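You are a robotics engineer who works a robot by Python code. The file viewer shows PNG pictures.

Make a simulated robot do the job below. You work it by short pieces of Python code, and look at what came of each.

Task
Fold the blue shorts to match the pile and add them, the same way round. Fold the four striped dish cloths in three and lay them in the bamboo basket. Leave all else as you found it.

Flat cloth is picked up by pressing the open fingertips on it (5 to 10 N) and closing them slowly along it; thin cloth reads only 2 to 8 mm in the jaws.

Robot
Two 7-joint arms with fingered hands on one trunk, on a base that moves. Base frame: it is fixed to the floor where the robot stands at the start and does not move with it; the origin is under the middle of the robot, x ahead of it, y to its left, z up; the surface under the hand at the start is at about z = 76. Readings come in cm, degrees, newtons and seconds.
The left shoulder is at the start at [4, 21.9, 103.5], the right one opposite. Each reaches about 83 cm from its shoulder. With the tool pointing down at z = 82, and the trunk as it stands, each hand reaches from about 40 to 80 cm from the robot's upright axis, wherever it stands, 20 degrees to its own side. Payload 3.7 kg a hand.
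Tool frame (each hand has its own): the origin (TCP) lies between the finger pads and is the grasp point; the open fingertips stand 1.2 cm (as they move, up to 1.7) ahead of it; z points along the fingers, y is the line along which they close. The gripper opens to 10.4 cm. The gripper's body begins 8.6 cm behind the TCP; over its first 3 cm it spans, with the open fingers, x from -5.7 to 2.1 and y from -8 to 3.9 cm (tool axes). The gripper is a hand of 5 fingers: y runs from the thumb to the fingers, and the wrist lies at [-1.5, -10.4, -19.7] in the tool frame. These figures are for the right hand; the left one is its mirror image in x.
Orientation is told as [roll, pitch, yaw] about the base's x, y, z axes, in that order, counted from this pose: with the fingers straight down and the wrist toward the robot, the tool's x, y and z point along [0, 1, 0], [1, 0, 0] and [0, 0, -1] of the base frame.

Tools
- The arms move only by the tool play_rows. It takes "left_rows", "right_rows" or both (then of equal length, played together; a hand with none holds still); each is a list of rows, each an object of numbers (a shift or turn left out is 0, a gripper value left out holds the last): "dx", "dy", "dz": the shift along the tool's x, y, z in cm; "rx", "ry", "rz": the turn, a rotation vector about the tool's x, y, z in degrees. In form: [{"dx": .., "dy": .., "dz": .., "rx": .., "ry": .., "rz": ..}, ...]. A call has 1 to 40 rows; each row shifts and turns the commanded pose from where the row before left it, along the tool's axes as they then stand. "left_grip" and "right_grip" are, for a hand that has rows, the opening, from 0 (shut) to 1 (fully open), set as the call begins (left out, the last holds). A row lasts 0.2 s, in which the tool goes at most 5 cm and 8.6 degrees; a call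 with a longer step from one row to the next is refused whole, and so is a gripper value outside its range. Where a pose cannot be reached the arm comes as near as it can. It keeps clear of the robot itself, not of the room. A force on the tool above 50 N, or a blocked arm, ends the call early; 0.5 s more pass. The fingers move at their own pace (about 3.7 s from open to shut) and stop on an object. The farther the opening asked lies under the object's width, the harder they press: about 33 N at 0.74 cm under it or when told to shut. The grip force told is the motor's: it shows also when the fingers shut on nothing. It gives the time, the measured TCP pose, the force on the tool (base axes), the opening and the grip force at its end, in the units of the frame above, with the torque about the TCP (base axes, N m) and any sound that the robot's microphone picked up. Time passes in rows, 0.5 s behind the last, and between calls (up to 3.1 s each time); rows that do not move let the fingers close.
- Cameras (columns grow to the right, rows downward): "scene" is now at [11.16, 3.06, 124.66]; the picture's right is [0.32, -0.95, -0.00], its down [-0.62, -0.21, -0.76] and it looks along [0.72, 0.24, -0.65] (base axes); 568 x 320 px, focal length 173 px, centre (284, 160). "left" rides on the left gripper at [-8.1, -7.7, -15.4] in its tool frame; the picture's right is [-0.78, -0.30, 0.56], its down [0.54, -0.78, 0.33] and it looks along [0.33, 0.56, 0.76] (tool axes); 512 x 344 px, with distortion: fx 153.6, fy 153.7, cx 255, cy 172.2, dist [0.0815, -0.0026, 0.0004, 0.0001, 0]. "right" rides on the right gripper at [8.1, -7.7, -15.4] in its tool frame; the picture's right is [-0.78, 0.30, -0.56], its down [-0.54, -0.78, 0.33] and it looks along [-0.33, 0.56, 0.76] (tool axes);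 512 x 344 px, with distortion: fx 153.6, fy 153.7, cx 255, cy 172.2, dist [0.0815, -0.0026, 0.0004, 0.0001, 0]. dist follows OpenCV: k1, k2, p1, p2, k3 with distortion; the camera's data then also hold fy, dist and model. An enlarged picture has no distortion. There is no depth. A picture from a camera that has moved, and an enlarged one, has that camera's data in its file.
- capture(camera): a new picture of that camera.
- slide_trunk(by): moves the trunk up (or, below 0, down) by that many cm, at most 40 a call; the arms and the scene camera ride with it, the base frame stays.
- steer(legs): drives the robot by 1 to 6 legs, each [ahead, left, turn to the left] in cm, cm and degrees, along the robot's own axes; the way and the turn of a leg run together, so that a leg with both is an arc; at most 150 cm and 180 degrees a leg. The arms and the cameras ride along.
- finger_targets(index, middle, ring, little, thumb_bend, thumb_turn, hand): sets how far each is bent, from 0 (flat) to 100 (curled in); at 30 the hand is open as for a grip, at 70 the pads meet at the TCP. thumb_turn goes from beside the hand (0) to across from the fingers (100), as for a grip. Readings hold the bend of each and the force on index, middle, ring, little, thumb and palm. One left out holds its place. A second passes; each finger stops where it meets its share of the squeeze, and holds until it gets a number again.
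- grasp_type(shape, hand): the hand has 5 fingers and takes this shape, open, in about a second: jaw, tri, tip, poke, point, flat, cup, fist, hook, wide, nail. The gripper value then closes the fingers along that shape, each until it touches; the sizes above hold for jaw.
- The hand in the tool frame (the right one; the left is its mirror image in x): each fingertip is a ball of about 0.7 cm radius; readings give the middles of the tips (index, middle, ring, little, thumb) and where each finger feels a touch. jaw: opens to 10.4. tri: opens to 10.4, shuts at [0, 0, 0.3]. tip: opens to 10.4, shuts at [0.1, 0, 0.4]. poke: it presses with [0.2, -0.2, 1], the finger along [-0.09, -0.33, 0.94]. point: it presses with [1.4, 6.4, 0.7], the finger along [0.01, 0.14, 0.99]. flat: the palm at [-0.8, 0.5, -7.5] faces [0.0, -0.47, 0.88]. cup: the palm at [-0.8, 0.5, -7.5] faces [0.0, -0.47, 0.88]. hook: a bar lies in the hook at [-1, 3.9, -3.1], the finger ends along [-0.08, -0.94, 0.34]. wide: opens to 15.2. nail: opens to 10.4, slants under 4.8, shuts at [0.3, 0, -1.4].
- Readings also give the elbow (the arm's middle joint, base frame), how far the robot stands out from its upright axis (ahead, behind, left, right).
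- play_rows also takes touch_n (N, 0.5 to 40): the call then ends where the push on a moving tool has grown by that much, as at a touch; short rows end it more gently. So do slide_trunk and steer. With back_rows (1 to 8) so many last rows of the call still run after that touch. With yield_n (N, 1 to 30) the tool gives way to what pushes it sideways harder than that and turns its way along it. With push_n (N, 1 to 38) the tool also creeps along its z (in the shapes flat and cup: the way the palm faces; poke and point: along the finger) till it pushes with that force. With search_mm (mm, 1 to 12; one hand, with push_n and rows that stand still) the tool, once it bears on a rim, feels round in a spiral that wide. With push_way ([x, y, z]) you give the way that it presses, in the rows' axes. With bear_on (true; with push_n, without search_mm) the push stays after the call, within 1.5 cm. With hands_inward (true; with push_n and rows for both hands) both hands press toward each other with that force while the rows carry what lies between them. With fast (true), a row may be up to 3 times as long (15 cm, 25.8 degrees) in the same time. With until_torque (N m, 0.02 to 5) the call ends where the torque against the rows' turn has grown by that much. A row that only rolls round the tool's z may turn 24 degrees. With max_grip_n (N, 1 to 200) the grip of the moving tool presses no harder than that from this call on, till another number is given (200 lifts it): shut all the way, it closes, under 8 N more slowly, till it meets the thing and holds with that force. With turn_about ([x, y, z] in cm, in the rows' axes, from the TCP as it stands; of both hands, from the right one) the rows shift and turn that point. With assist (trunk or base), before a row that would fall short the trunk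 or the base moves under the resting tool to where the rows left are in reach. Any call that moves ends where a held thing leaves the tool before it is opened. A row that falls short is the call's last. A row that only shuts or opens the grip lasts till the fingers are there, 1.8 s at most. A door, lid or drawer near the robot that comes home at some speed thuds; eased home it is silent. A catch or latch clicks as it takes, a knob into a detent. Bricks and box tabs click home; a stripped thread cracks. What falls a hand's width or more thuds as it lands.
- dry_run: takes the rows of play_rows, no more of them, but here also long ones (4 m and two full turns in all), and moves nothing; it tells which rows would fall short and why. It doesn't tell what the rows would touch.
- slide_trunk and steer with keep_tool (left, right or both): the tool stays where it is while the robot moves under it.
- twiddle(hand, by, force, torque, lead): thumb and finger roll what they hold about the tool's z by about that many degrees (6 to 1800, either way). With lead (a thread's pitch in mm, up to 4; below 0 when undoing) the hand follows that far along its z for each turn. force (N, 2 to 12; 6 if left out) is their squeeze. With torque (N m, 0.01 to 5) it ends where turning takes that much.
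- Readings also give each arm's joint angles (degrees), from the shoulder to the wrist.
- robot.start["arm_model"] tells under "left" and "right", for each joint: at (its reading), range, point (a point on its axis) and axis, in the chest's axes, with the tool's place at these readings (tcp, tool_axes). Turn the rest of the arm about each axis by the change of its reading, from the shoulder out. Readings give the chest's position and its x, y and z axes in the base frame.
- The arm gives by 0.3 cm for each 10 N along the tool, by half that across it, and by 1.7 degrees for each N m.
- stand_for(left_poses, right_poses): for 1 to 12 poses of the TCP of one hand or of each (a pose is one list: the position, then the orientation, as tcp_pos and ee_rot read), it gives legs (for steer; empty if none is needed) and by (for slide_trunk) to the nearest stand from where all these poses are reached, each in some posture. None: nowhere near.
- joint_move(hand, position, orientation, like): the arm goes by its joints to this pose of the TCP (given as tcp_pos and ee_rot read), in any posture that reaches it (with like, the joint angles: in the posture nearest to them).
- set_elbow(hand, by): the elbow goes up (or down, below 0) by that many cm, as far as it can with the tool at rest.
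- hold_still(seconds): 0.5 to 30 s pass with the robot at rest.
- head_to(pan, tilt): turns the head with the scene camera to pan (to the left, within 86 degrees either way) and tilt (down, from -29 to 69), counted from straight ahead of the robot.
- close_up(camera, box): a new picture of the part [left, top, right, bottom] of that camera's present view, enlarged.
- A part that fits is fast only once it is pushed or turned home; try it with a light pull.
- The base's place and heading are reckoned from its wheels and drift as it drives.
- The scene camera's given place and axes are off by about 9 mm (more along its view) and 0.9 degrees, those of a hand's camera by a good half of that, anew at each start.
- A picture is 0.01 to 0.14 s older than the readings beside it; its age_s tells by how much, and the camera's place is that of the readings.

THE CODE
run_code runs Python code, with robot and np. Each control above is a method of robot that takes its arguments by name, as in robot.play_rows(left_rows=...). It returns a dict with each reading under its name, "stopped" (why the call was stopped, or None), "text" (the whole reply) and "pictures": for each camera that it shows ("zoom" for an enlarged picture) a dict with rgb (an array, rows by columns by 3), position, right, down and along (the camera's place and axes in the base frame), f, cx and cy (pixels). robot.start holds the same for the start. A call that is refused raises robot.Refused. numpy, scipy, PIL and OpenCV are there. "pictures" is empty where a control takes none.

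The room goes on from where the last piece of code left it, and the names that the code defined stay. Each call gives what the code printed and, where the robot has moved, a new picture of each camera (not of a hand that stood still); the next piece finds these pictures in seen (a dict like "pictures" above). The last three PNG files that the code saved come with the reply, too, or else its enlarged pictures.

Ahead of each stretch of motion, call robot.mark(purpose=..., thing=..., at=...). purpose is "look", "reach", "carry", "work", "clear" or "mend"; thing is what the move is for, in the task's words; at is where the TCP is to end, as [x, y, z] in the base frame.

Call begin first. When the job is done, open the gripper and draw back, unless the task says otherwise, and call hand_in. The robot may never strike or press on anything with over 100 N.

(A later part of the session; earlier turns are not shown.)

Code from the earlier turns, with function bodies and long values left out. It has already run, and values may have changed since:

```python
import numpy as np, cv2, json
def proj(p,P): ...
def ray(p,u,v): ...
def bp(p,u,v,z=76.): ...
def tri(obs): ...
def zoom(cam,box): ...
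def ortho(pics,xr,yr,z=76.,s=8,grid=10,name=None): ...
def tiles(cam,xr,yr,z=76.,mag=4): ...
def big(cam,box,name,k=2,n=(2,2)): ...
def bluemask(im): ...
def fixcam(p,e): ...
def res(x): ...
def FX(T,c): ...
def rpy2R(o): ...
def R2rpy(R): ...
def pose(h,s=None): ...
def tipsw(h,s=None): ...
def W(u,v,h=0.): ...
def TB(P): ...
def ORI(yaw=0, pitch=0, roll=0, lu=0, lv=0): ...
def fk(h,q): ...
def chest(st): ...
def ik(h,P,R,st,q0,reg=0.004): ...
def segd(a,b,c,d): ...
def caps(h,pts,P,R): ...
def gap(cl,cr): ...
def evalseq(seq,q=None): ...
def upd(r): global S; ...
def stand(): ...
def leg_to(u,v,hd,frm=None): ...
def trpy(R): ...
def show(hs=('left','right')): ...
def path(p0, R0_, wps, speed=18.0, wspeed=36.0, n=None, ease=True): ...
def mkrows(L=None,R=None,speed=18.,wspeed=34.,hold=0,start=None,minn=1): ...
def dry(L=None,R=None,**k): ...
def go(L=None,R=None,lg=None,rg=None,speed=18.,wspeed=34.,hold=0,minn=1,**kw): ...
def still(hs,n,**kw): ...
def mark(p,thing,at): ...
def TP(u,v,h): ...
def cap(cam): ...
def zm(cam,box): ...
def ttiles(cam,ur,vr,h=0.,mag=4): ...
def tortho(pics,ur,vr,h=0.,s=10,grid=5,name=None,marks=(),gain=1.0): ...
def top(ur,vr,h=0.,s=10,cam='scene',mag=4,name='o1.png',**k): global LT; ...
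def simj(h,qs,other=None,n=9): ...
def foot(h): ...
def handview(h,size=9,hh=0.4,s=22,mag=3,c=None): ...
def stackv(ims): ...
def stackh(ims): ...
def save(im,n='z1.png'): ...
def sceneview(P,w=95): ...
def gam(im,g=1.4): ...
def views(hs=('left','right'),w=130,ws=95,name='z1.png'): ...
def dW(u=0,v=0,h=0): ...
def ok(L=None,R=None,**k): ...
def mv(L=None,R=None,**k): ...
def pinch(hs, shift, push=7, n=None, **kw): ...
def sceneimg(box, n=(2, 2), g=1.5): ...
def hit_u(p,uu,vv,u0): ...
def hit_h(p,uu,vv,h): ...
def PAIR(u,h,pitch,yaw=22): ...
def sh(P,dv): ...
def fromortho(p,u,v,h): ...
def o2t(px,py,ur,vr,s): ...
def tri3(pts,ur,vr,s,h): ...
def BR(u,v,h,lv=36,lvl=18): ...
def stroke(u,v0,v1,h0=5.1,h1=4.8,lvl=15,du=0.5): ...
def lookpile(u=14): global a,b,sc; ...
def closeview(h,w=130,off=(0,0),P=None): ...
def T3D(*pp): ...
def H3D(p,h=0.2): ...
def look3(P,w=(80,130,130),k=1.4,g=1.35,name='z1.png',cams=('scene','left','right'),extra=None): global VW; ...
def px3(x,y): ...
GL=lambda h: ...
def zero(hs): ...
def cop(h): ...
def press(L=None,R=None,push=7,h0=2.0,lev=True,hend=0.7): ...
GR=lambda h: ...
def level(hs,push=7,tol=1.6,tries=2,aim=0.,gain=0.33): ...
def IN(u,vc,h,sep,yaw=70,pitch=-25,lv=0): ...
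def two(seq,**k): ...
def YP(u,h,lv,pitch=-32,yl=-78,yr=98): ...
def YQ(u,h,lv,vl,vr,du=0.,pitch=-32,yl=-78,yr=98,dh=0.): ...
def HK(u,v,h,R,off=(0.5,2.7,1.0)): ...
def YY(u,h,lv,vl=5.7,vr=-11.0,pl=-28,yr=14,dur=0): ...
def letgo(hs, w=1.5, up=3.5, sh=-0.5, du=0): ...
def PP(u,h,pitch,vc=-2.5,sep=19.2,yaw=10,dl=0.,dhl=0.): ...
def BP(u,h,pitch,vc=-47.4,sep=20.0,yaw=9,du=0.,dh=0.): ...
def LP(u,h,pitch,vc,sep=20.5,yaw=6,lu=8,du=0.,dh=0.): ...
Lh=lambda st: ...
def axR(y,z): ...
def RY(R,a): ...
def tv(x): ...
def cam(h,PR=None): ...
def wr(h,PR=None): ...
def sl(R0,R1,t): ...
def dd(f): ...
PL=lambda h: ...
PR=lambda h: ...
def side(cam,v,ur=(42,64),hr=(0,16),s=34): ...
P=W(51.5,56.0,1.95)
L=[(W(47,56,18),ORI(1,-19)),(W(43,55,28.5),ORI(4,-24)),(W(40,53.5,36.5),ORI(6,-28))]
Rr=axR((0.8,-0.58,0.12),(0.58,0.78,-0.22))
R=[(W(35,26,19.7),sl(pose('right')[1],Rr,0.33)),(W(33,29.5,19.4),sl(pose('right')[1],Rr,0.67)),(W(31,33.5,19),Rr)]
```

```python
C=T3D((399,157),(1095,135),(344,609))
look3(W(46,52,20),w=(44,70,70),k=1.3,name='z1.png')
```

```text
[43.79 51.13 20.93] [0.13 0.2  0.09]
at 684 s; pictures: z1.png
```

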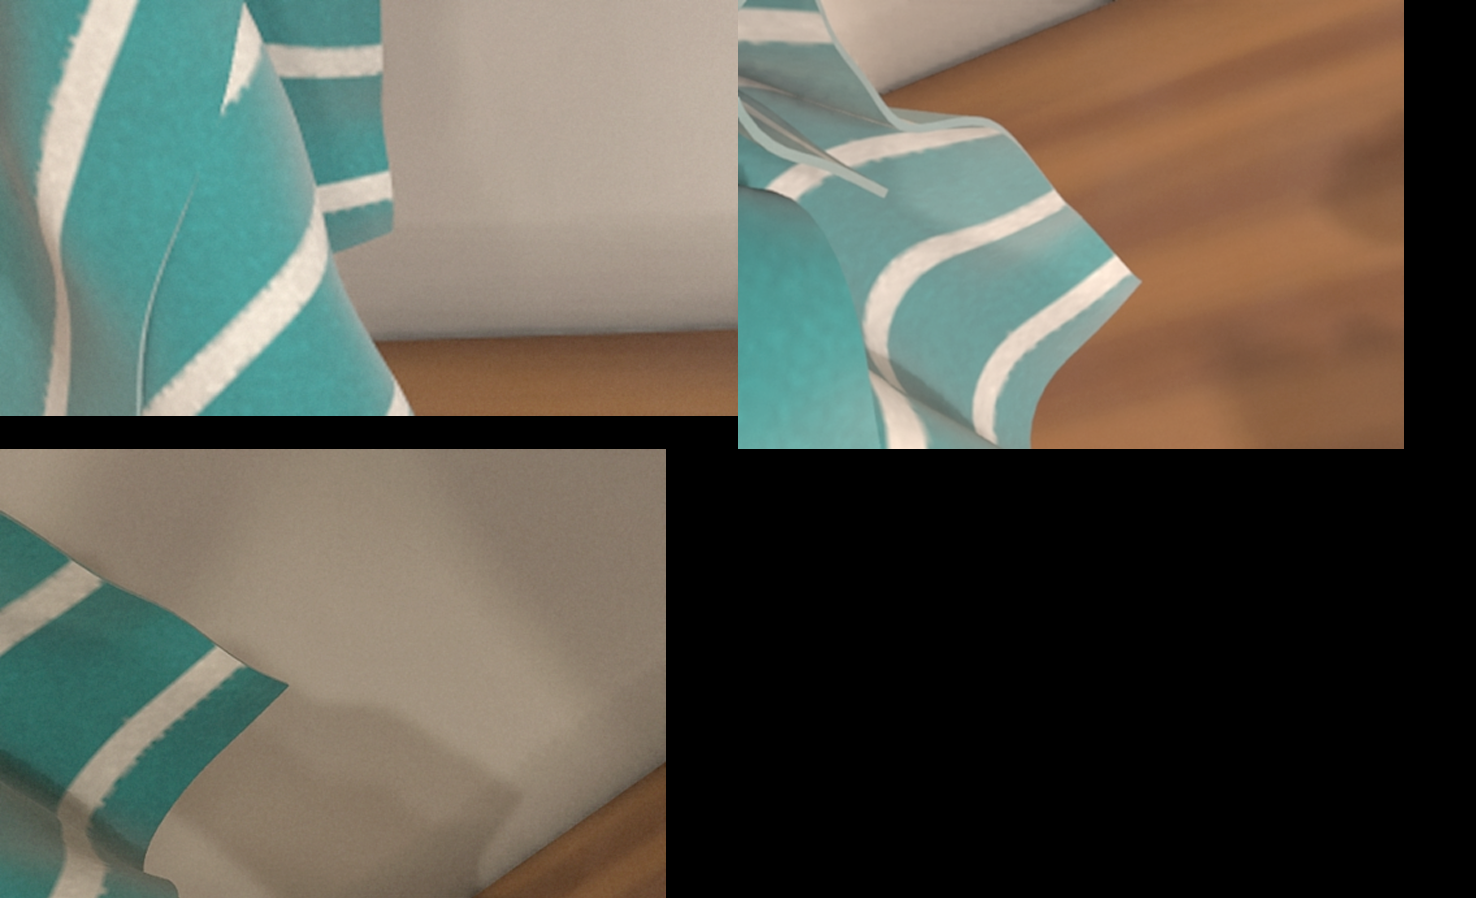

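```python
T3D((392,231),(1141,282),(289,685))
T3D((390,186),(1123,263),(232,655))
T3D((382,58),(1058,199),(88,571))
for q in [(1048,382),(1060,370)]:
    for r_ in [(178,795),(195,775),(165,815)]:
        T3D(q,r_)
T3D((333,254),(1075,357))
```

```text
[43.87 51.12 20.88] [0.17 0.2  0.04]
[43.37 50.97 22.31] [0.19 0.22 0.05]
[42.56 50.74 25.64] [0.16 0.19 0.04]
[42.14 53.18 21.13] [0.37 0.37]
[42.38 53.05 21.08] [0.12 0.12]
[41.95 53.31 21.11] [0.59 0.59]
[42.12 52.97 21.2 ] [0.51 0.51]
[42.37 52.85 21.14] [0.27 0.27]
[41.93 53.1  21.19] [0.73 0.73]
[42.79 52.42 21.07] [0.04 0.04]
at 684 s; pictures: none, as the robot has not moved
```

```python
Rr=axR((0.93,-0.25,0.25),(0.25,0.96,0.0))
L=[(W(37,52,36.5),ORI(-40,-28))]; R=[(W(35,37,21.5),Rr)]
evalseq([(stand(),L[0],R[0])])
mark('reach','teal striped dish cloth corner',W(37.5,48.5,22.5))
mv(L=L,R=R,speed=10,wspeed=20,hold=4)
show()
look3(W(37.5,49,22),w=(80,130,130),k=1.3,name='z1.png')
```

```text
(np.float64(-20.6), np.float64(45.5), np.float64(-1.2), 115.08)  l e=0.0/0 q=[ 84  43 -63 102  68 -52  23] el=[ 8 87 37] r e=0.0/0 q=[ 29  39 -43  97  11   6 114] el=[-4  4 17] gap 18.9
t 688.5 stand (np.float64(-20.6), np.float64(45.5), np.float64(-1.2), 114.98)
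L uvh [37.07 51.9  36.49] rpy [  0. -28. -40.] F [-0.3, -0.1, -0.1] w 0.0 g 12.1 ff [0.1, 0.1, 0.1, 0.0, 0.0, 0.0] q [ 91  45 -72 103  70 -48  26] el [ 8. 88. 40.]
R uvh [35.04 36.98 21.58] rpy [ 90. -14. -15.] F [1.1, 5.3, -0.9] w 2.1 g 0.1 ff [0.1, 0.1, 0.0, 0.1, 0.0, 0.0] q [ 29  40 -44  98  25   6 102] el [-4.  4. 17.]
at 689 s; pictures: scene, right, left, z1.png
```

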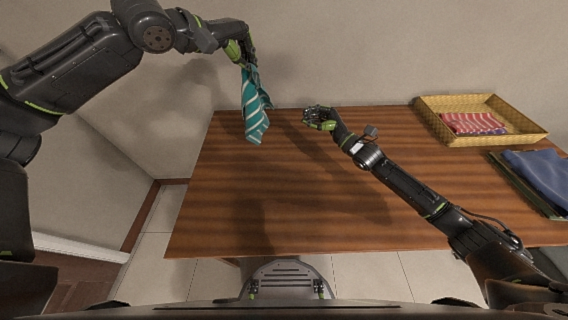

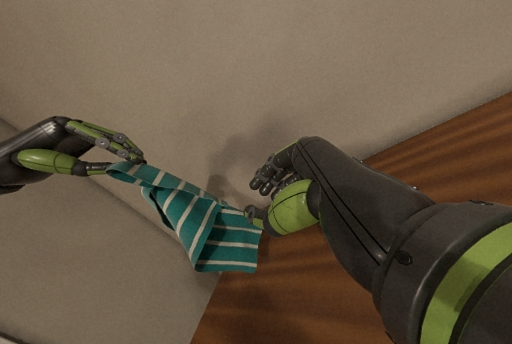

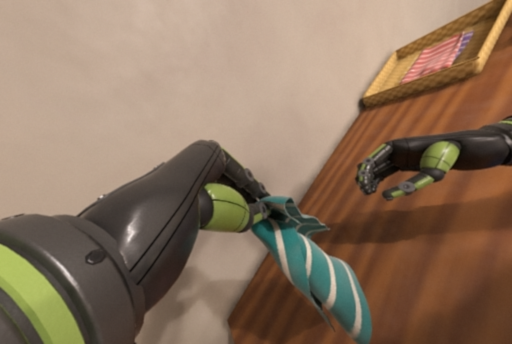

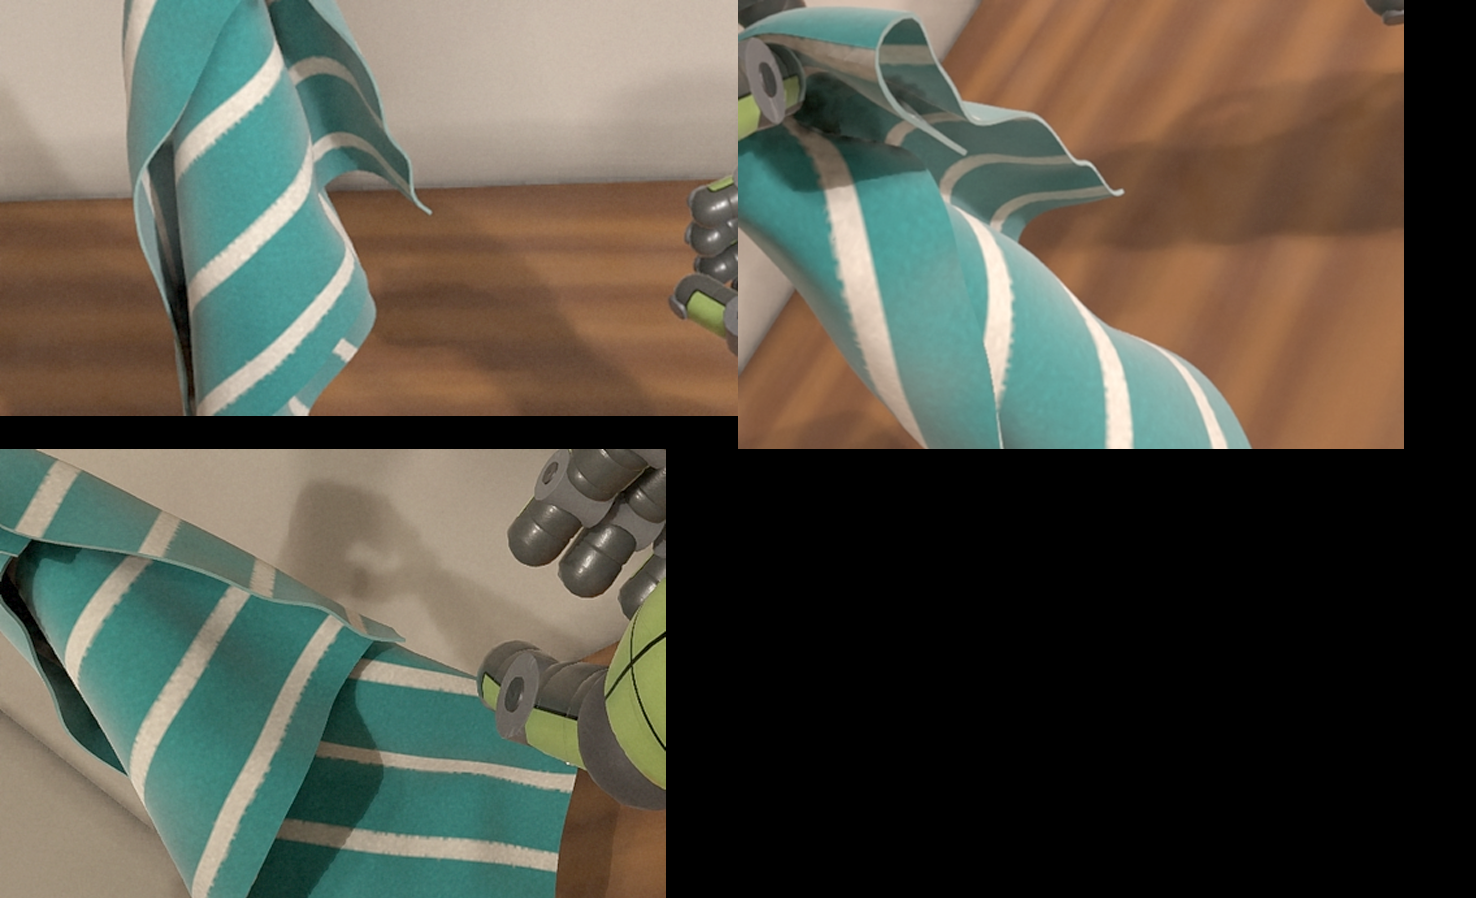

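```python
T3D((431,213),(1124,192),(406,641))
look3(W(37.5,48.5,22),w=(44,70,90),k=1.3,name='z1.png')
```

```text
[38.4  46.71 20.79] [0.24 0.73 0.62]
at 691 s; pictures: z1.png
```

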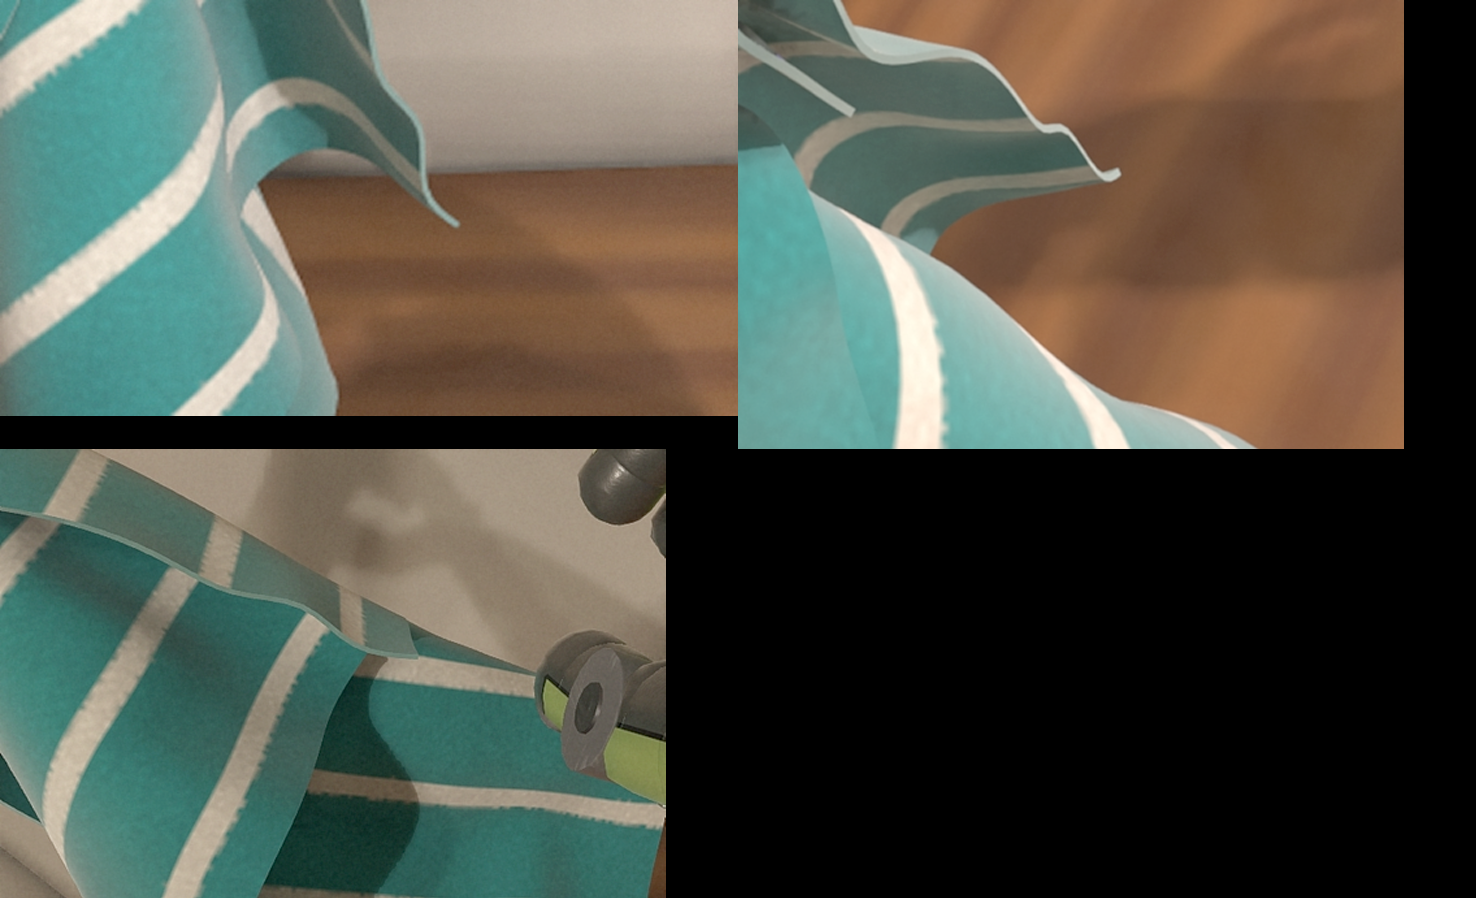

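```python
T3D((459,226),(1120,175),(416,657))
T3D((459,226),(416,657))
T3D((424,188),(1092,173),(353,644))
T3D((382,85),(1042,128),(216,583))
for r_ in [(411,630),(408,622)]:
    for q in [(1000,203),(1030,197),(970,212)]: T3D(q,r_)
T3D((380,170),(1020,199)); T3D((340,150),(975,210))
```

```text
[38.21 46.86 20.87] [0.09 0.23 0.13]
[38.3  46.81 20.92] [0.02 0.02]
[37.76 47.46 22.16] [0.06 0.16 0.1 ]
[36.79 48.01 25.3 ] [0.05 0.19 0.24]
[39.85 48.37 20.92] [0.13 0.13]
[39.46 47.99 20.98] [0.23 0.23]
[40.27 48.8  20.85] [0.05 0.05]
[39.86 48.36 21.06] [0.22 0.22]
[39.47 47.97 21.12] [0.32 0.32]
[40.27 48.79 20.99] [0.15 0.15]
[38.78 48.39 21.87] [0.07 0.07]
[39.15 49.09 22.18] [0.03 0.03]
at 691 s; pictures: none, as the robot has not moved
```

```python
Rg=axR((0.78,-0.52,0.33),(0.54,0.84,0.0)); d=dW(0.6,0.8,0)
G=W(39.35,48.5,22.3)
evalseq([(stand(),pose('left'),(G-5.5*d,Rg)),(stand(),pose('left'),(G,Rg))])
mark('reach','teal striped dish cloth corner',G)
mv(R=[(G-5.5*d,Rg)],speed=10,wspeed=25)
show()
look3(W(37.5,46.5,22),w=(60,90,110),k=1.3,name='z1.png')
```

```text
(np.float64(-20.6), np.float64(45.5), np.float64(-1.2), 114.98)  l e=0.0/0 q=[ 91  45 -72 102  70 -47  26] el=[ 8 88 40] r e=0.0/0 q=[ 14   5 -23 101  -4 -11  88] el=[-8 21  8] gap 13.5
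(np.float64(-20.6), np.float64(45.5), np.float64(-1.2), 114.98)  l e=0.0/0 q=[ 91  45 -72 102  70 -47  26] el=[ 8 88 40] r e=0.0/0 q=[ 19  -3 -24  91  -8  -8  87] el=[-5 26  9] gap 11.5
t 692.8 stand (np.float64(-20.6), np.float64(45.5), np.float64(-1.2), 114.97)
L uvh [37.07 51.99 36.5 ] rpy [  0. -28. -40.] F [-0.4, 0.2, -0.1] w 0.0 g 12.3 ff [0.0, 0.0, 0.0, 0.0, 0.0, 0.1] q [ 91  45 -72 103  70 -48  26] el [ 8. 88. 40.]
R uvh [35.97 44.2  22.24] rpy [ 90. -19. -33.] F [1.8, 4.3, -0.9] w 2.1 g 0.0 ff [0.1, 0.0, 0.1, 0.0, 0.1, 0.0] q [ 13   4 -22 102   2 -11  81] el [-8. 22.  8.]
at 693 s; pictures: scene, right, z1.png
```

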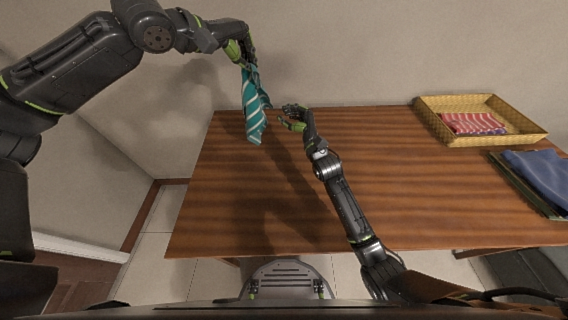

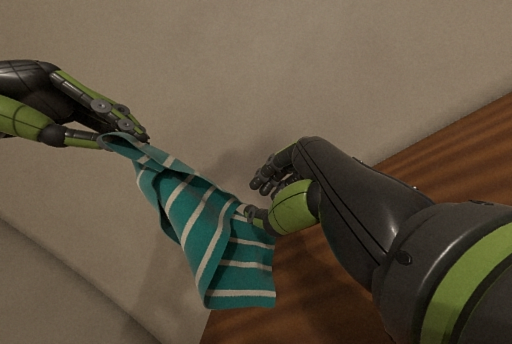

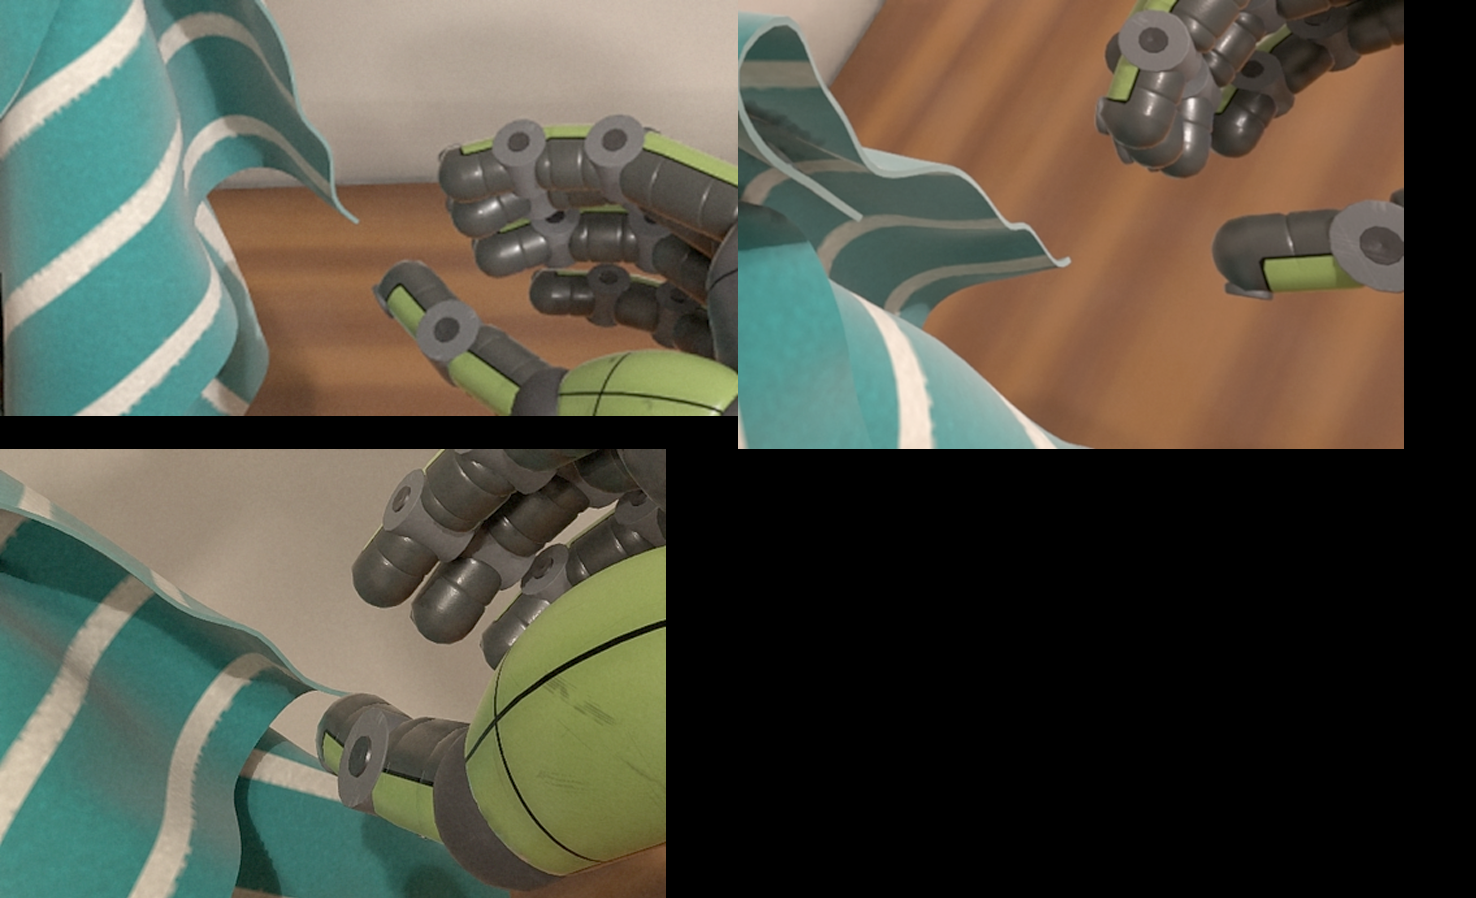

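```python
T3D((358,221),(1069,262))
T3D((464,176),(1141,122),(384,574))
T3D((408,288),(1245,247))
print(np.round([TB(p) for p in tipsw('right')],2))
```

```text
[37.98 46.96 21.1 ] [0.15 0.15]
[36.84 43.94 23.24] [0.13 0.29 0.22]
[34.32 45.54 21.83] [0.03 0.03]
[[37.24 43.82 23.32]
 [37.91 43.46 21.79]
 [38.13 42.83 20.23]
 [37.98 41.43 18.88]
 [34.81 45.33 21.57]]
at 693 s; pictures: none, as the robot has not moved
```

```python
G=W(39.2,48.55,22.45)
mv(R=[(G,Rg)],speed=8)
still(('right',),6,right_grip=0.0,max_grip_n=12)
show()
look3(W(38.5,48.5,22.5),w=(60,90,110),k=1.3,name='z1.png')
```

```text
t 697.6 stand (np.float64(-20.6), np.float64(45.5), np.float64(-1.2), 115.0)
L uvh [37.01 52.07 36.42] rpy [  0. -28. -40.] F [-0.3, -0.1, -1.1] w 0.0 g 11.6 ff [0.0, 0.0, 0.0, 0.0, 0.0, 0.0] q [ 91  45 -72 103  70 -48  27] el [ 8. 88. 40.]
R uvh [39.18 48.52 22.53] rpy [ 90. -19. -33.] F [1.8, 4.5, 0.0] w 0.0 g 12.5 ff [0.0, 0.1, 0.1, 0.0, 0.0, 0.1] q [ 19  -3 -24  92  -7  -9  86] el [-5. 26.  9.]
at 698 s; pictures: scene, right, z1.png
```

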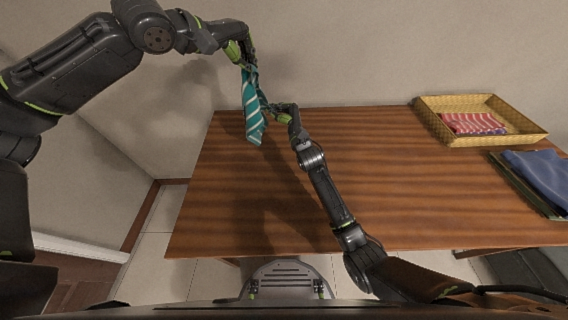

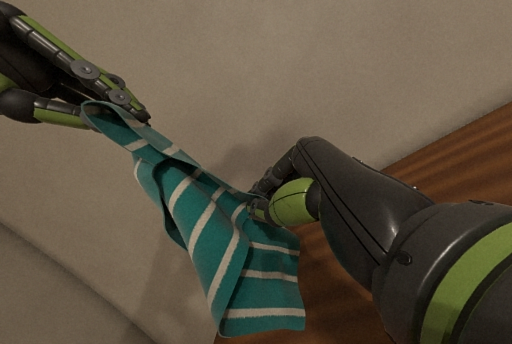

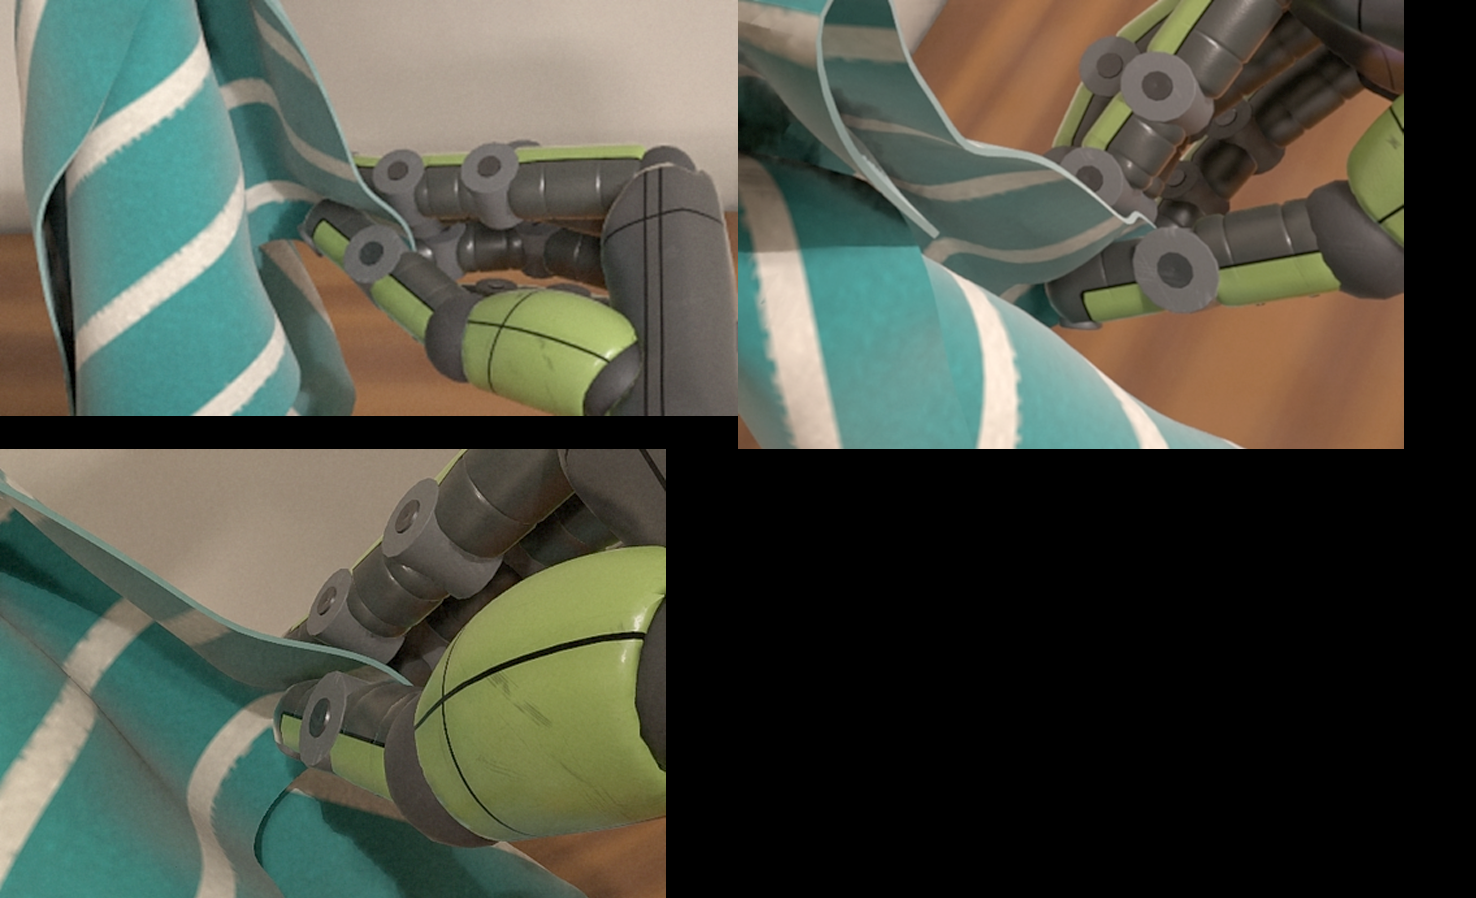

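```python
mark('work','teal striped dish cloth (hang it from the corner)',W(45.6,29.5,39.5))
R1=ORI(6,-44,0,lu=32)
L=[(W(37.3,52,36.2),ORI(-38,-28)),(W(38,52,35.5),ORI(-36,-30))]
R=[(W(39,42.5,28.5),sl(Rg,R1,0.5)),(W(39,38.8,35.5),R1)]
evalseq([(stand(),l,r) for l,r in zip(L,R)])
mv(L=L,R=R,speed=13,wspeed=32)
Pl,Rl=pose('left')
go(L=[(Pl-0.3*Rl[:,2],Rl)],R=[(W(39.5,38.5,37),ORI(4,-46,0,lu=22))],lg=0.23,minn=5)
go(L=[(Pl-4.5*Rl[:,2]+dW(-1,2,0),Rl)],R=[(W(40.5,37,38.3),ORI(1,-48,0,lu=10))],speed=12)
show()
look3(W(40,44,28),w=(130,220,220),k=1.3,name='z1.png')
```

```text
(np.float64(-20.6), np.float64(45.5), np.float64(-1.2), 115.0)  l e=0.0/0 q=[ 90  44 -72 103  67 -48  29] el=[ 8 88 40] r e=0.0/0 q=[ 28   9 -27 109  -4 -40  76] el=[-1 19 12] gap 9.4
(np.float64(-20.6), np.float64(45.5), np.float64(-1.2), 115.0)  l e=0.0/0 q=[ 88  45 -72 103  61 -47  33] el=[ 8 88 39] r e=0.0/0 q=[ 45  14 -30 115   0 -67  62] el=[ 6 16 18] gap 6.4
t 703.8 stand (np.float64(-20.6), np.float64(45.5), np.float64(-1.2), 115.03)
L uvh [35.17 55.15 39.51] rpy [  0. -30. -36.] F [-0.4, 0.1, -0.3] w 2.3 g 0.0 ff [0.1, 0.0, 0.1, 0.0, 0.1, 0.1] q [ 93  51 -68 109  69 -51  31] el [ 6. 90. 40.]
R uvh [40.49 36.96 38.33] rpy [ 15. -47. -10.] F [2.1, 0.5, -1.1] w 0.0 g 12.1 ff [0.1, 0.0, 0.0, 0.0, 0.1, 0.1] q [ 58  18 -40 112  -3 -78  53] el [ 9. 14. 24.]
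at 704 s; pictures: scene, right, left, z1.png
```

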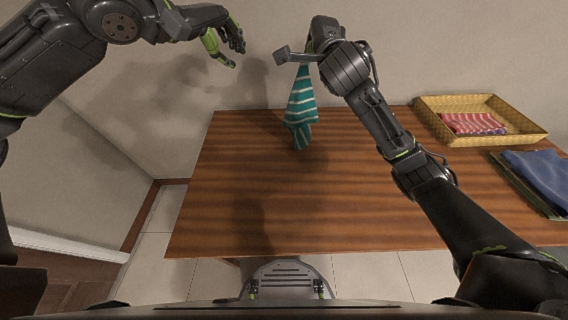

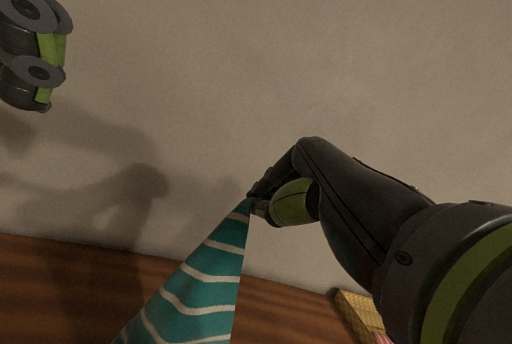

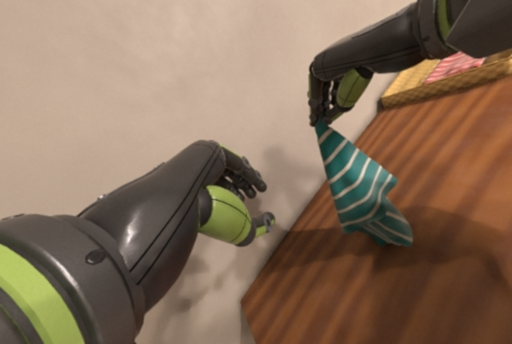

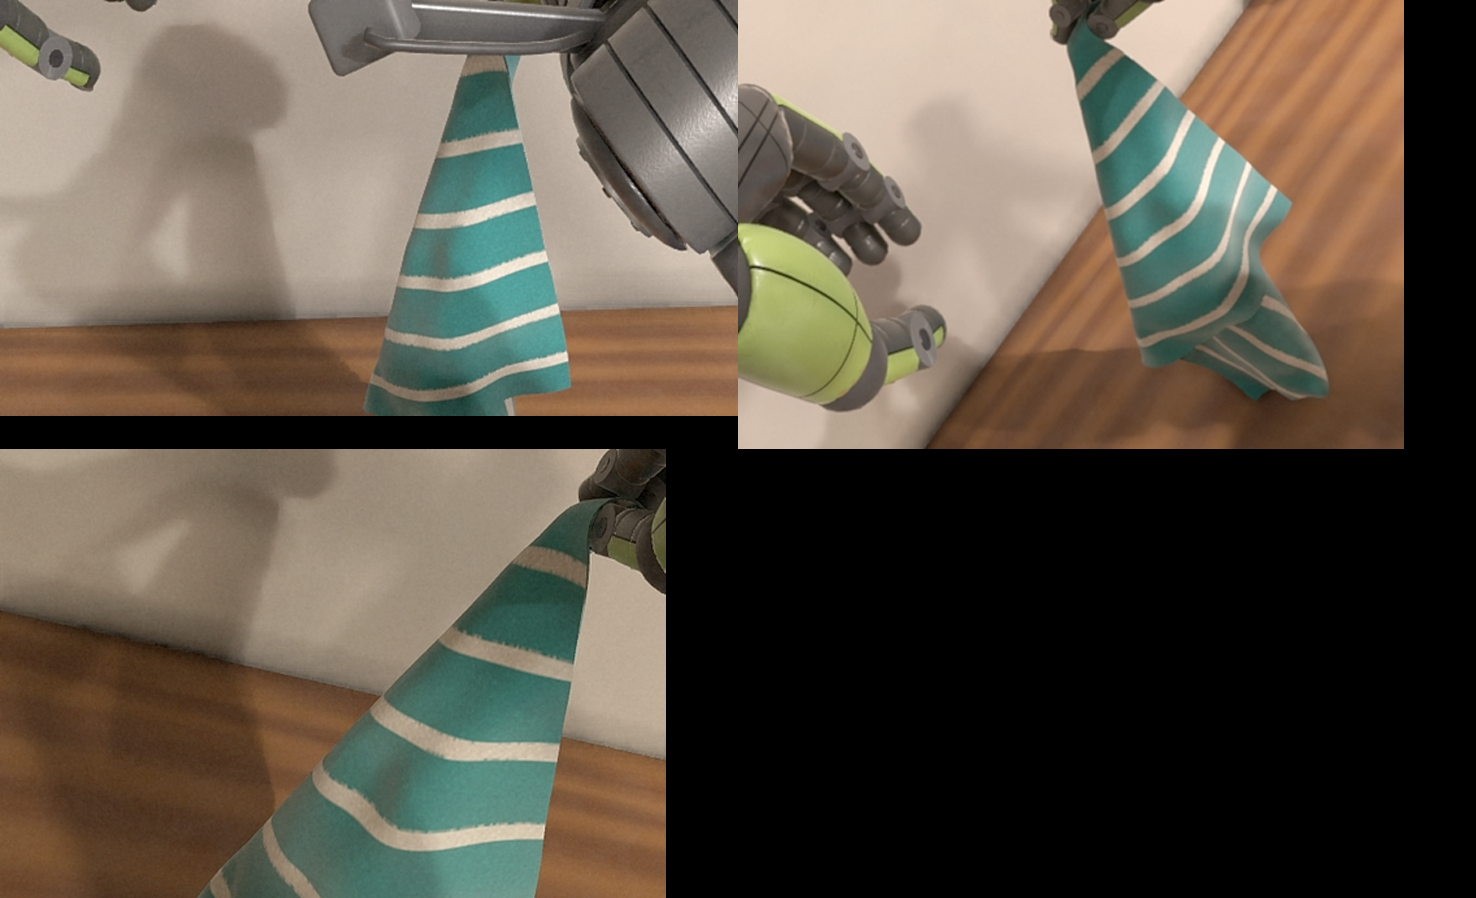

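```python
Rr=RY(ORI(-17,-57),-33); Pr=W(45.3,28.5,39.8)
Rl=axR((0.72,0.68,0.1),(0.66,-0.72,-0.25)); Pl=W(32.5,50.5,22)
L=[(W(33.5,55,31),sl(pose('left')[1],Rl,0.5)),(Pl,Rl)]; R=[(W(43,32.7,39.3),sl(pose('right')[1],Rr,0.5)),(Pr,Rr)]
evalseq([(stand(),l,r) for l,r in zip(L,R)])
mark('reach','teal striped dish cloth, second corner',W(44,36,20))
mv(L=L,R=R,speed=10,wspeed=24,hold=4)
show()
look3(W(43,33,22),w=(110,160,200),k=1.3,name='z1.png')
```

```text
(np.float64(-20.6), np.float64(45.5), np.float64(-1.2), 115.03)  l e=0.0/0 q=[ 50  50 -44 124  25 -50  84] el=[ 2 90 26] r e=0.0/0 q=[ 65  12 -49  99 -23 -91  49] el=[12 18 27] gap 8.1
(np.float64(-20.6), np.float64(45.5), np.float64(-1.2), 115.03)  l e=0.0/0 q=[ 16  19 -33 123 -19 -55 116] el=[-6 77 10] r e=0.0/0 q=[ 69   5 -54  77 -42 -96  45] el=[13 22 29] gap 8.8
t 709.6 stand (np.float64(-20.6), np.float64(45.5), np.float64(-1.2), 115.0)
L uvh [32.64 50.5  22.01] rpy [-76.  -5.  41.] F [-0.1, 0.5, -0.2] w 2.3 g 0.1 ff [0.1, 0.0, 0.0, 0.1, 0.1, 0.0] q [ 28  31 -49 124 -22 -61 136] el [-2. 82. 15.]
R uvh [45.26 28.51 39.8 ] rpy [-33. -57. -17.] F [2.9, -3.6, -0.5] w 0.0 g 11.8 ff [0.0, 0.1, 0.0, 0.1, 0.1, 0.0] q [ 72   7 -59  79 -38 -99  48] el [13. 21. 30.]
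at 710 s; pictures: scene, right, left, z1.png
```

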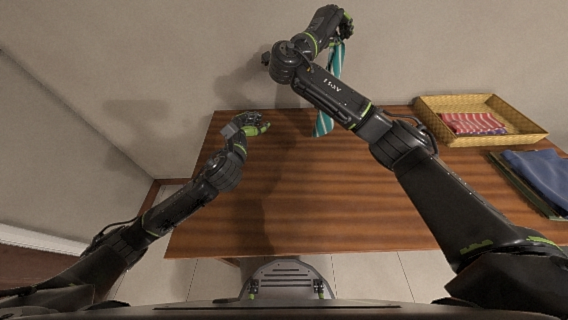

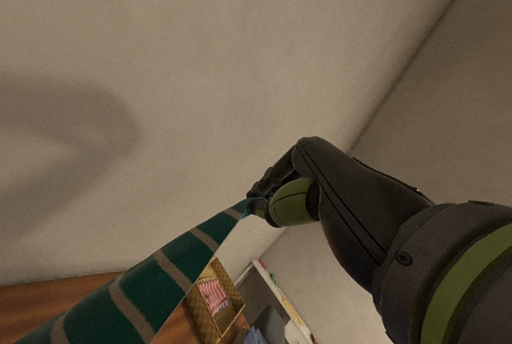

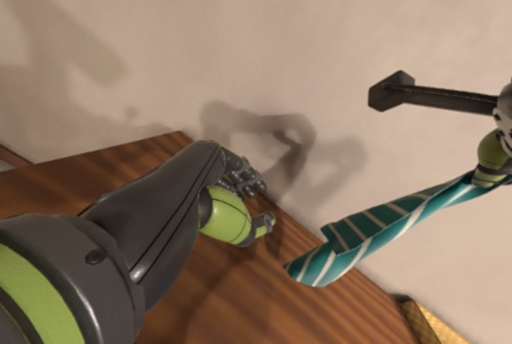

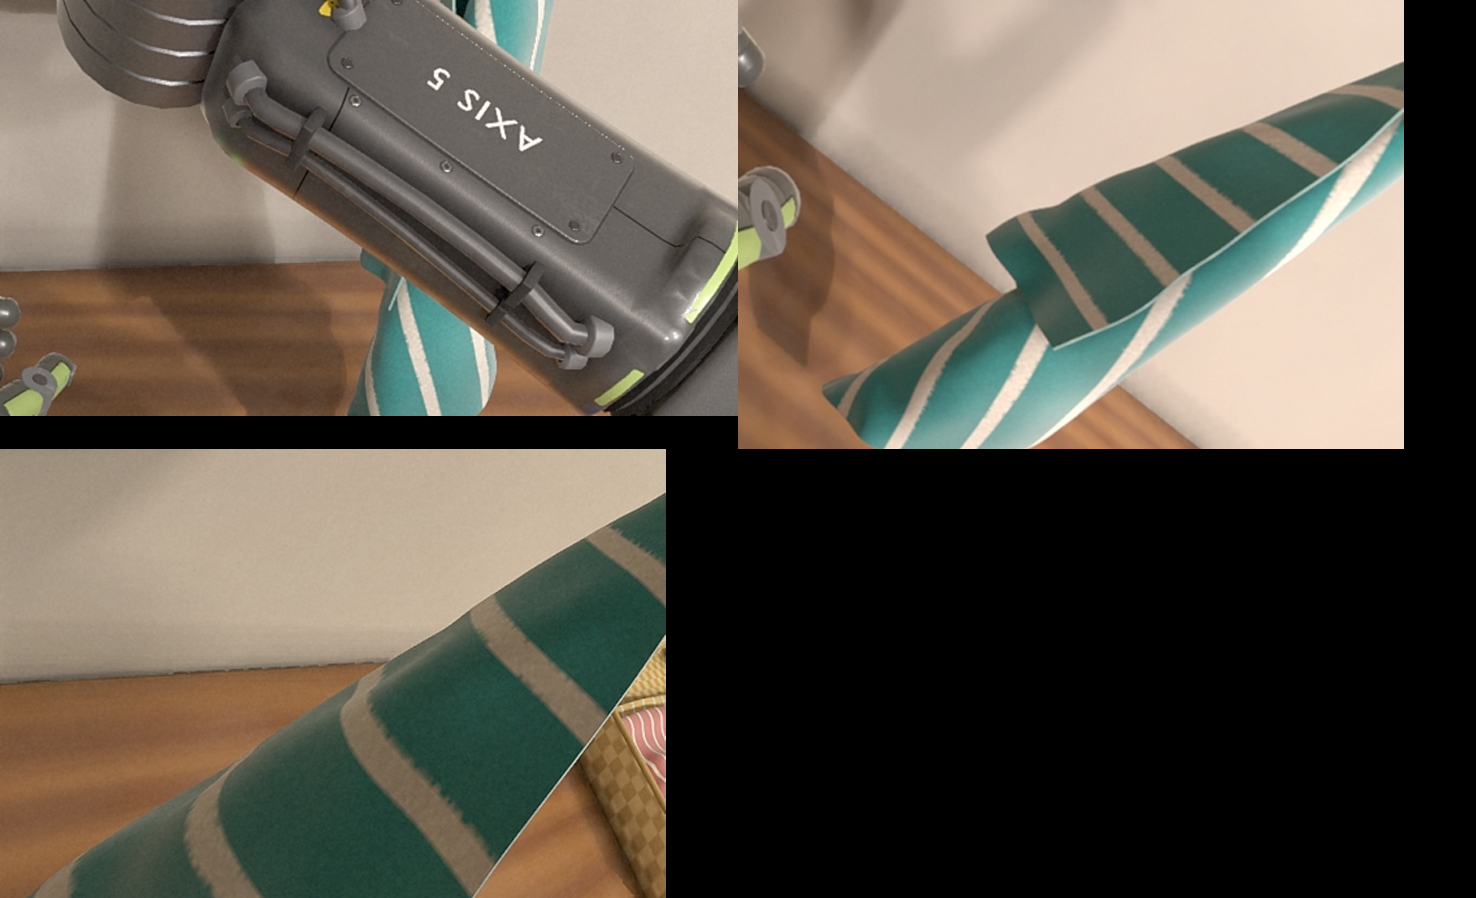

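```python
T3D((390,310),(1055,347))
look3(W(43,32,20),w=(60,110),k=1.3,name='z1.png',cams=('scene','left'))
```

```text
[39.35 31.94 18.36] [0.02 0.02]
at 714 s; pictures: z1.png
```

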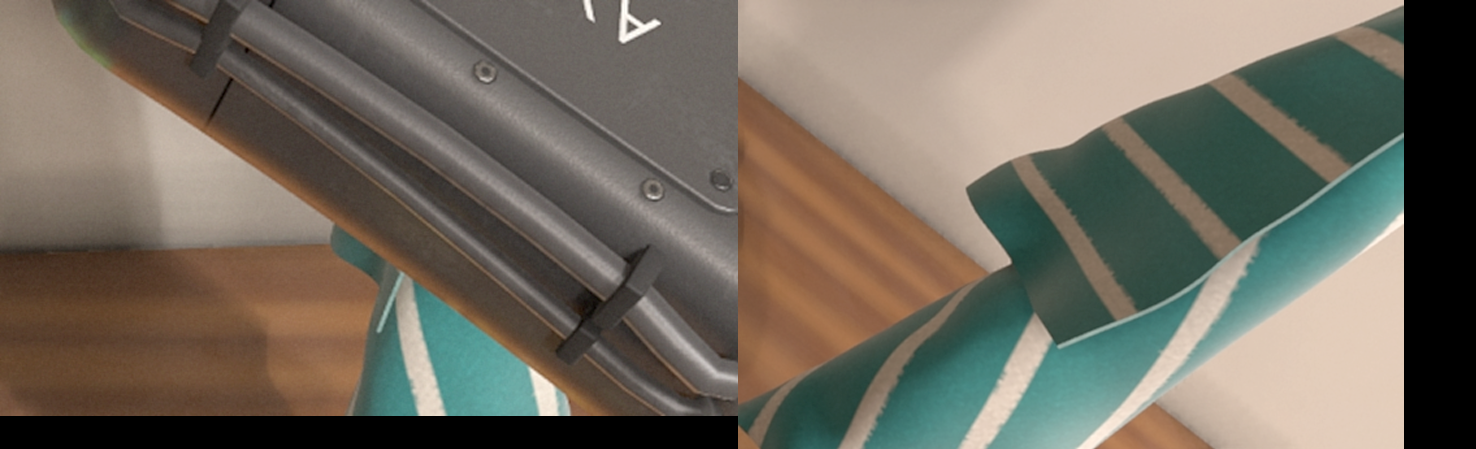

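```python
T3D((379,331),(1058,347))
T3D((382,283),(1025,285)); T3D((382,283),(1040,315)); T3D((360,262),(1005,250))
T3D((332,245),(967,190))
T3D((397,280),(1123,319))
print('central fold stripe'); T3D((405,305),(1240,255)); T3D((430,400),(1130,405)); T3D((420,360),(1180,345))
```

```text
[39.62 31.94 18.18] [0.06 0.06]
[43.09 31.17 17.12] [0.14 0.14]
[41.7  31.45 17.8 ] [0.44 0.44]
[44.31 31.63 16.99] [0.14 0.14]
[46.99 32.07 16.06] [0.18 0.18]
[39.51 31.76 20.19] [0.08 0.08]
central fold stripe
[36.73 33.05 23.44] [1.75 1.75]
[37.15 31.09 18.77] [0.78 0.78]
[36.94 31.89 20.85] [1.2 1.2]
at 714 s; pictures: none, as the robot has not moved
```

```python
import contextlib,io
def best(p,poly):
    out=[]
    for a,b in zip(poly[:-1],poly[1:]):
        for t in np.linspace(0,1,15):
            q=(a[0]+t*(b[0]-a[0]),a[1]+t*(b[1]-a[1]))
            f=io.StringIO()
            with contextlib.redirect_stdout(f): T3D(p,q)
            s=f.getvalue(); n=[float(x) for x in s.replace('[',' ').replace(']',' ').split()]
            out.append((n[3],n[:3],np.round(q)))
    return min(out,key=lambda x:x[0])
A=[(1250,245),(1210,300),(1160,370),(1090,445)]; B=[(1042,322),(1010,380),(968,445)]; Cc=[(965,290),(900,360),(850,445)]; D=[(1402,215),(1340,265)]
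for p in [(405,300),(418,355),(432,410),(542,385),(552,412)]:
    print(p,[best(p,x) for x in (A,B,Cc,D)])
```

```text
(405, 300) [(0.02, [37.57, 31.93, 20.87], array([1160.,  370.])), (0.23, [42.12, 30.62, 17.11], array([1042.,  322.])), (0.41, [46.42, 29.38, 13.56], array([965., 290.])), (1.89, [34.51, 33.79, 25.46], array([1340.,  265.]))]
(418, 355) [(0.0, [37.51, 31.3, 19.06], array([1120.,  413.])), (0.0, [41.7, 30.09, 15.67], array([1024.,  355.])), (0.02, [46.52, 28.69, 11.75], array([946., 310.])), (2.56, [33.7, 33.87, 25.18], array([1340.,  265.]))]
(432, 410) [(0.19, [37.44, 30.66, 17.4], array([1090.,  445.])), (0.03, [41.31, 29.44, 13.89], array([998., 399.])), (0.01, [46.86, 27.74, 9.12], array([914., 345.])), (3.24, [32.81, 33.99, 24.96], array([1340.,  265.]))]
(542, 385) [(0.01, [41.29, 26.21, 14.72], array([1090.,  445.])), (0.01, [46.39, 24.33, 10.47], array([1004.,  389.])), (0.02, [53.7, 21.66, 4.41], array([923., 335.])), (3.56, [35.3, 30.77, 23.91], array([1340.,  265.]))]
(552, 412) [(0.41, [41.31, 25.81, 14.18], array([1090.,  445.])), (0.01, [46.43, 23.74, 9.28], array([992., 408.])), (0.05, [54.23, 20.8, 2.66], array([909., 350.])), (3.93, [34.81, 30.81, 23.82], array([1340.,  265.]))]
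at 714 s; pictures: none, as the robot has not moved
```

```python
for az in (-32,-40):
    a=np.radians(az); Rl=axR((-np.sin(a),np.cos(a),0.12),(np.cos(a),np.sin(a),-0.2))
    G=W(41.7,31.6,19.2); d=dW(0.93,-0.3,-0.2)
    evalseq([(stand(),(G-5.5*d,Rl),pose('right')),(stand(),(G,Rl),pose('right'))])
    print(ok(L=[(G-10*d+dW(0,4,0),Rl),(G-5.5*d,Rl),(G,Rl)],speed=12))
Rr2=RY(ORI(-28,-57),-33); Pr2=W(46,32,40.3)
a=np.radians(-38); Rl=axR((-np.sin(a),np.cos(a),0.12),(np.cos(a),np.sin(a),-0.2))
evalseq([(stand(),(W(43.1,35.8,19.7),Rl),(Pr2,Rr2))])
```

```text
(np.float64(-20.6), np.float64(45.5), np.float64(-1.2), 115.0)  l e=0.0/0 q=[ 36  -7 -61  85 -50 -75 148] el=[ 3 61 14] r e=0.0/0 q=[ 70   5 -55  77 -42 -96  46] el=[13 22 29] gap -4.7
(np.float64(-20.6), np.float64(45.5), np.float64(-1.2), 115.0)  l e=0.0/0 q=[ 42 -12 -59  69 -50 -68 154] el=[ 5 59 17] r e=0.0/0 q=[ 68   3 -51  77 -45 -94  44] el=[13 23 28] gap -3.2
True
(np.float64(-20.6), np.float64(45.5), np.float64(-1.2), 115.0)  l e=0.0/0 q=[ 34  -3 -58  90 -46 -66 144] el=[ 2 63 13] r e=0.0/0 q=[ 70   5 -55  77 -42 -96  46] el=[13 22 29] gap -3.5
(np.float64(-20.6), np.float64(45.5), np.float64(-1.2), 115.0)  l e=0.0/0 q=[ 39  -8 -55  75 -47 -58 149] el=[ 4 61 15] r e=0.0/0 q=[ 68   3 -51  77 -45 -94  44] el=[13 23 28] gap -3.0
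True
(np.float64(-20.6), np.float64(45.5), np.float64(-1.2), 115.0)  l e=0.0/0 q=[ 39  -3 -54  79 -44 -59 147] el=[ 5 64 15] r e=0.0/0 q=[  77   -8  -57   53  -45 -101   52] el=[13 29 33] gap -1.4
at 717 s; pictures: scene
```

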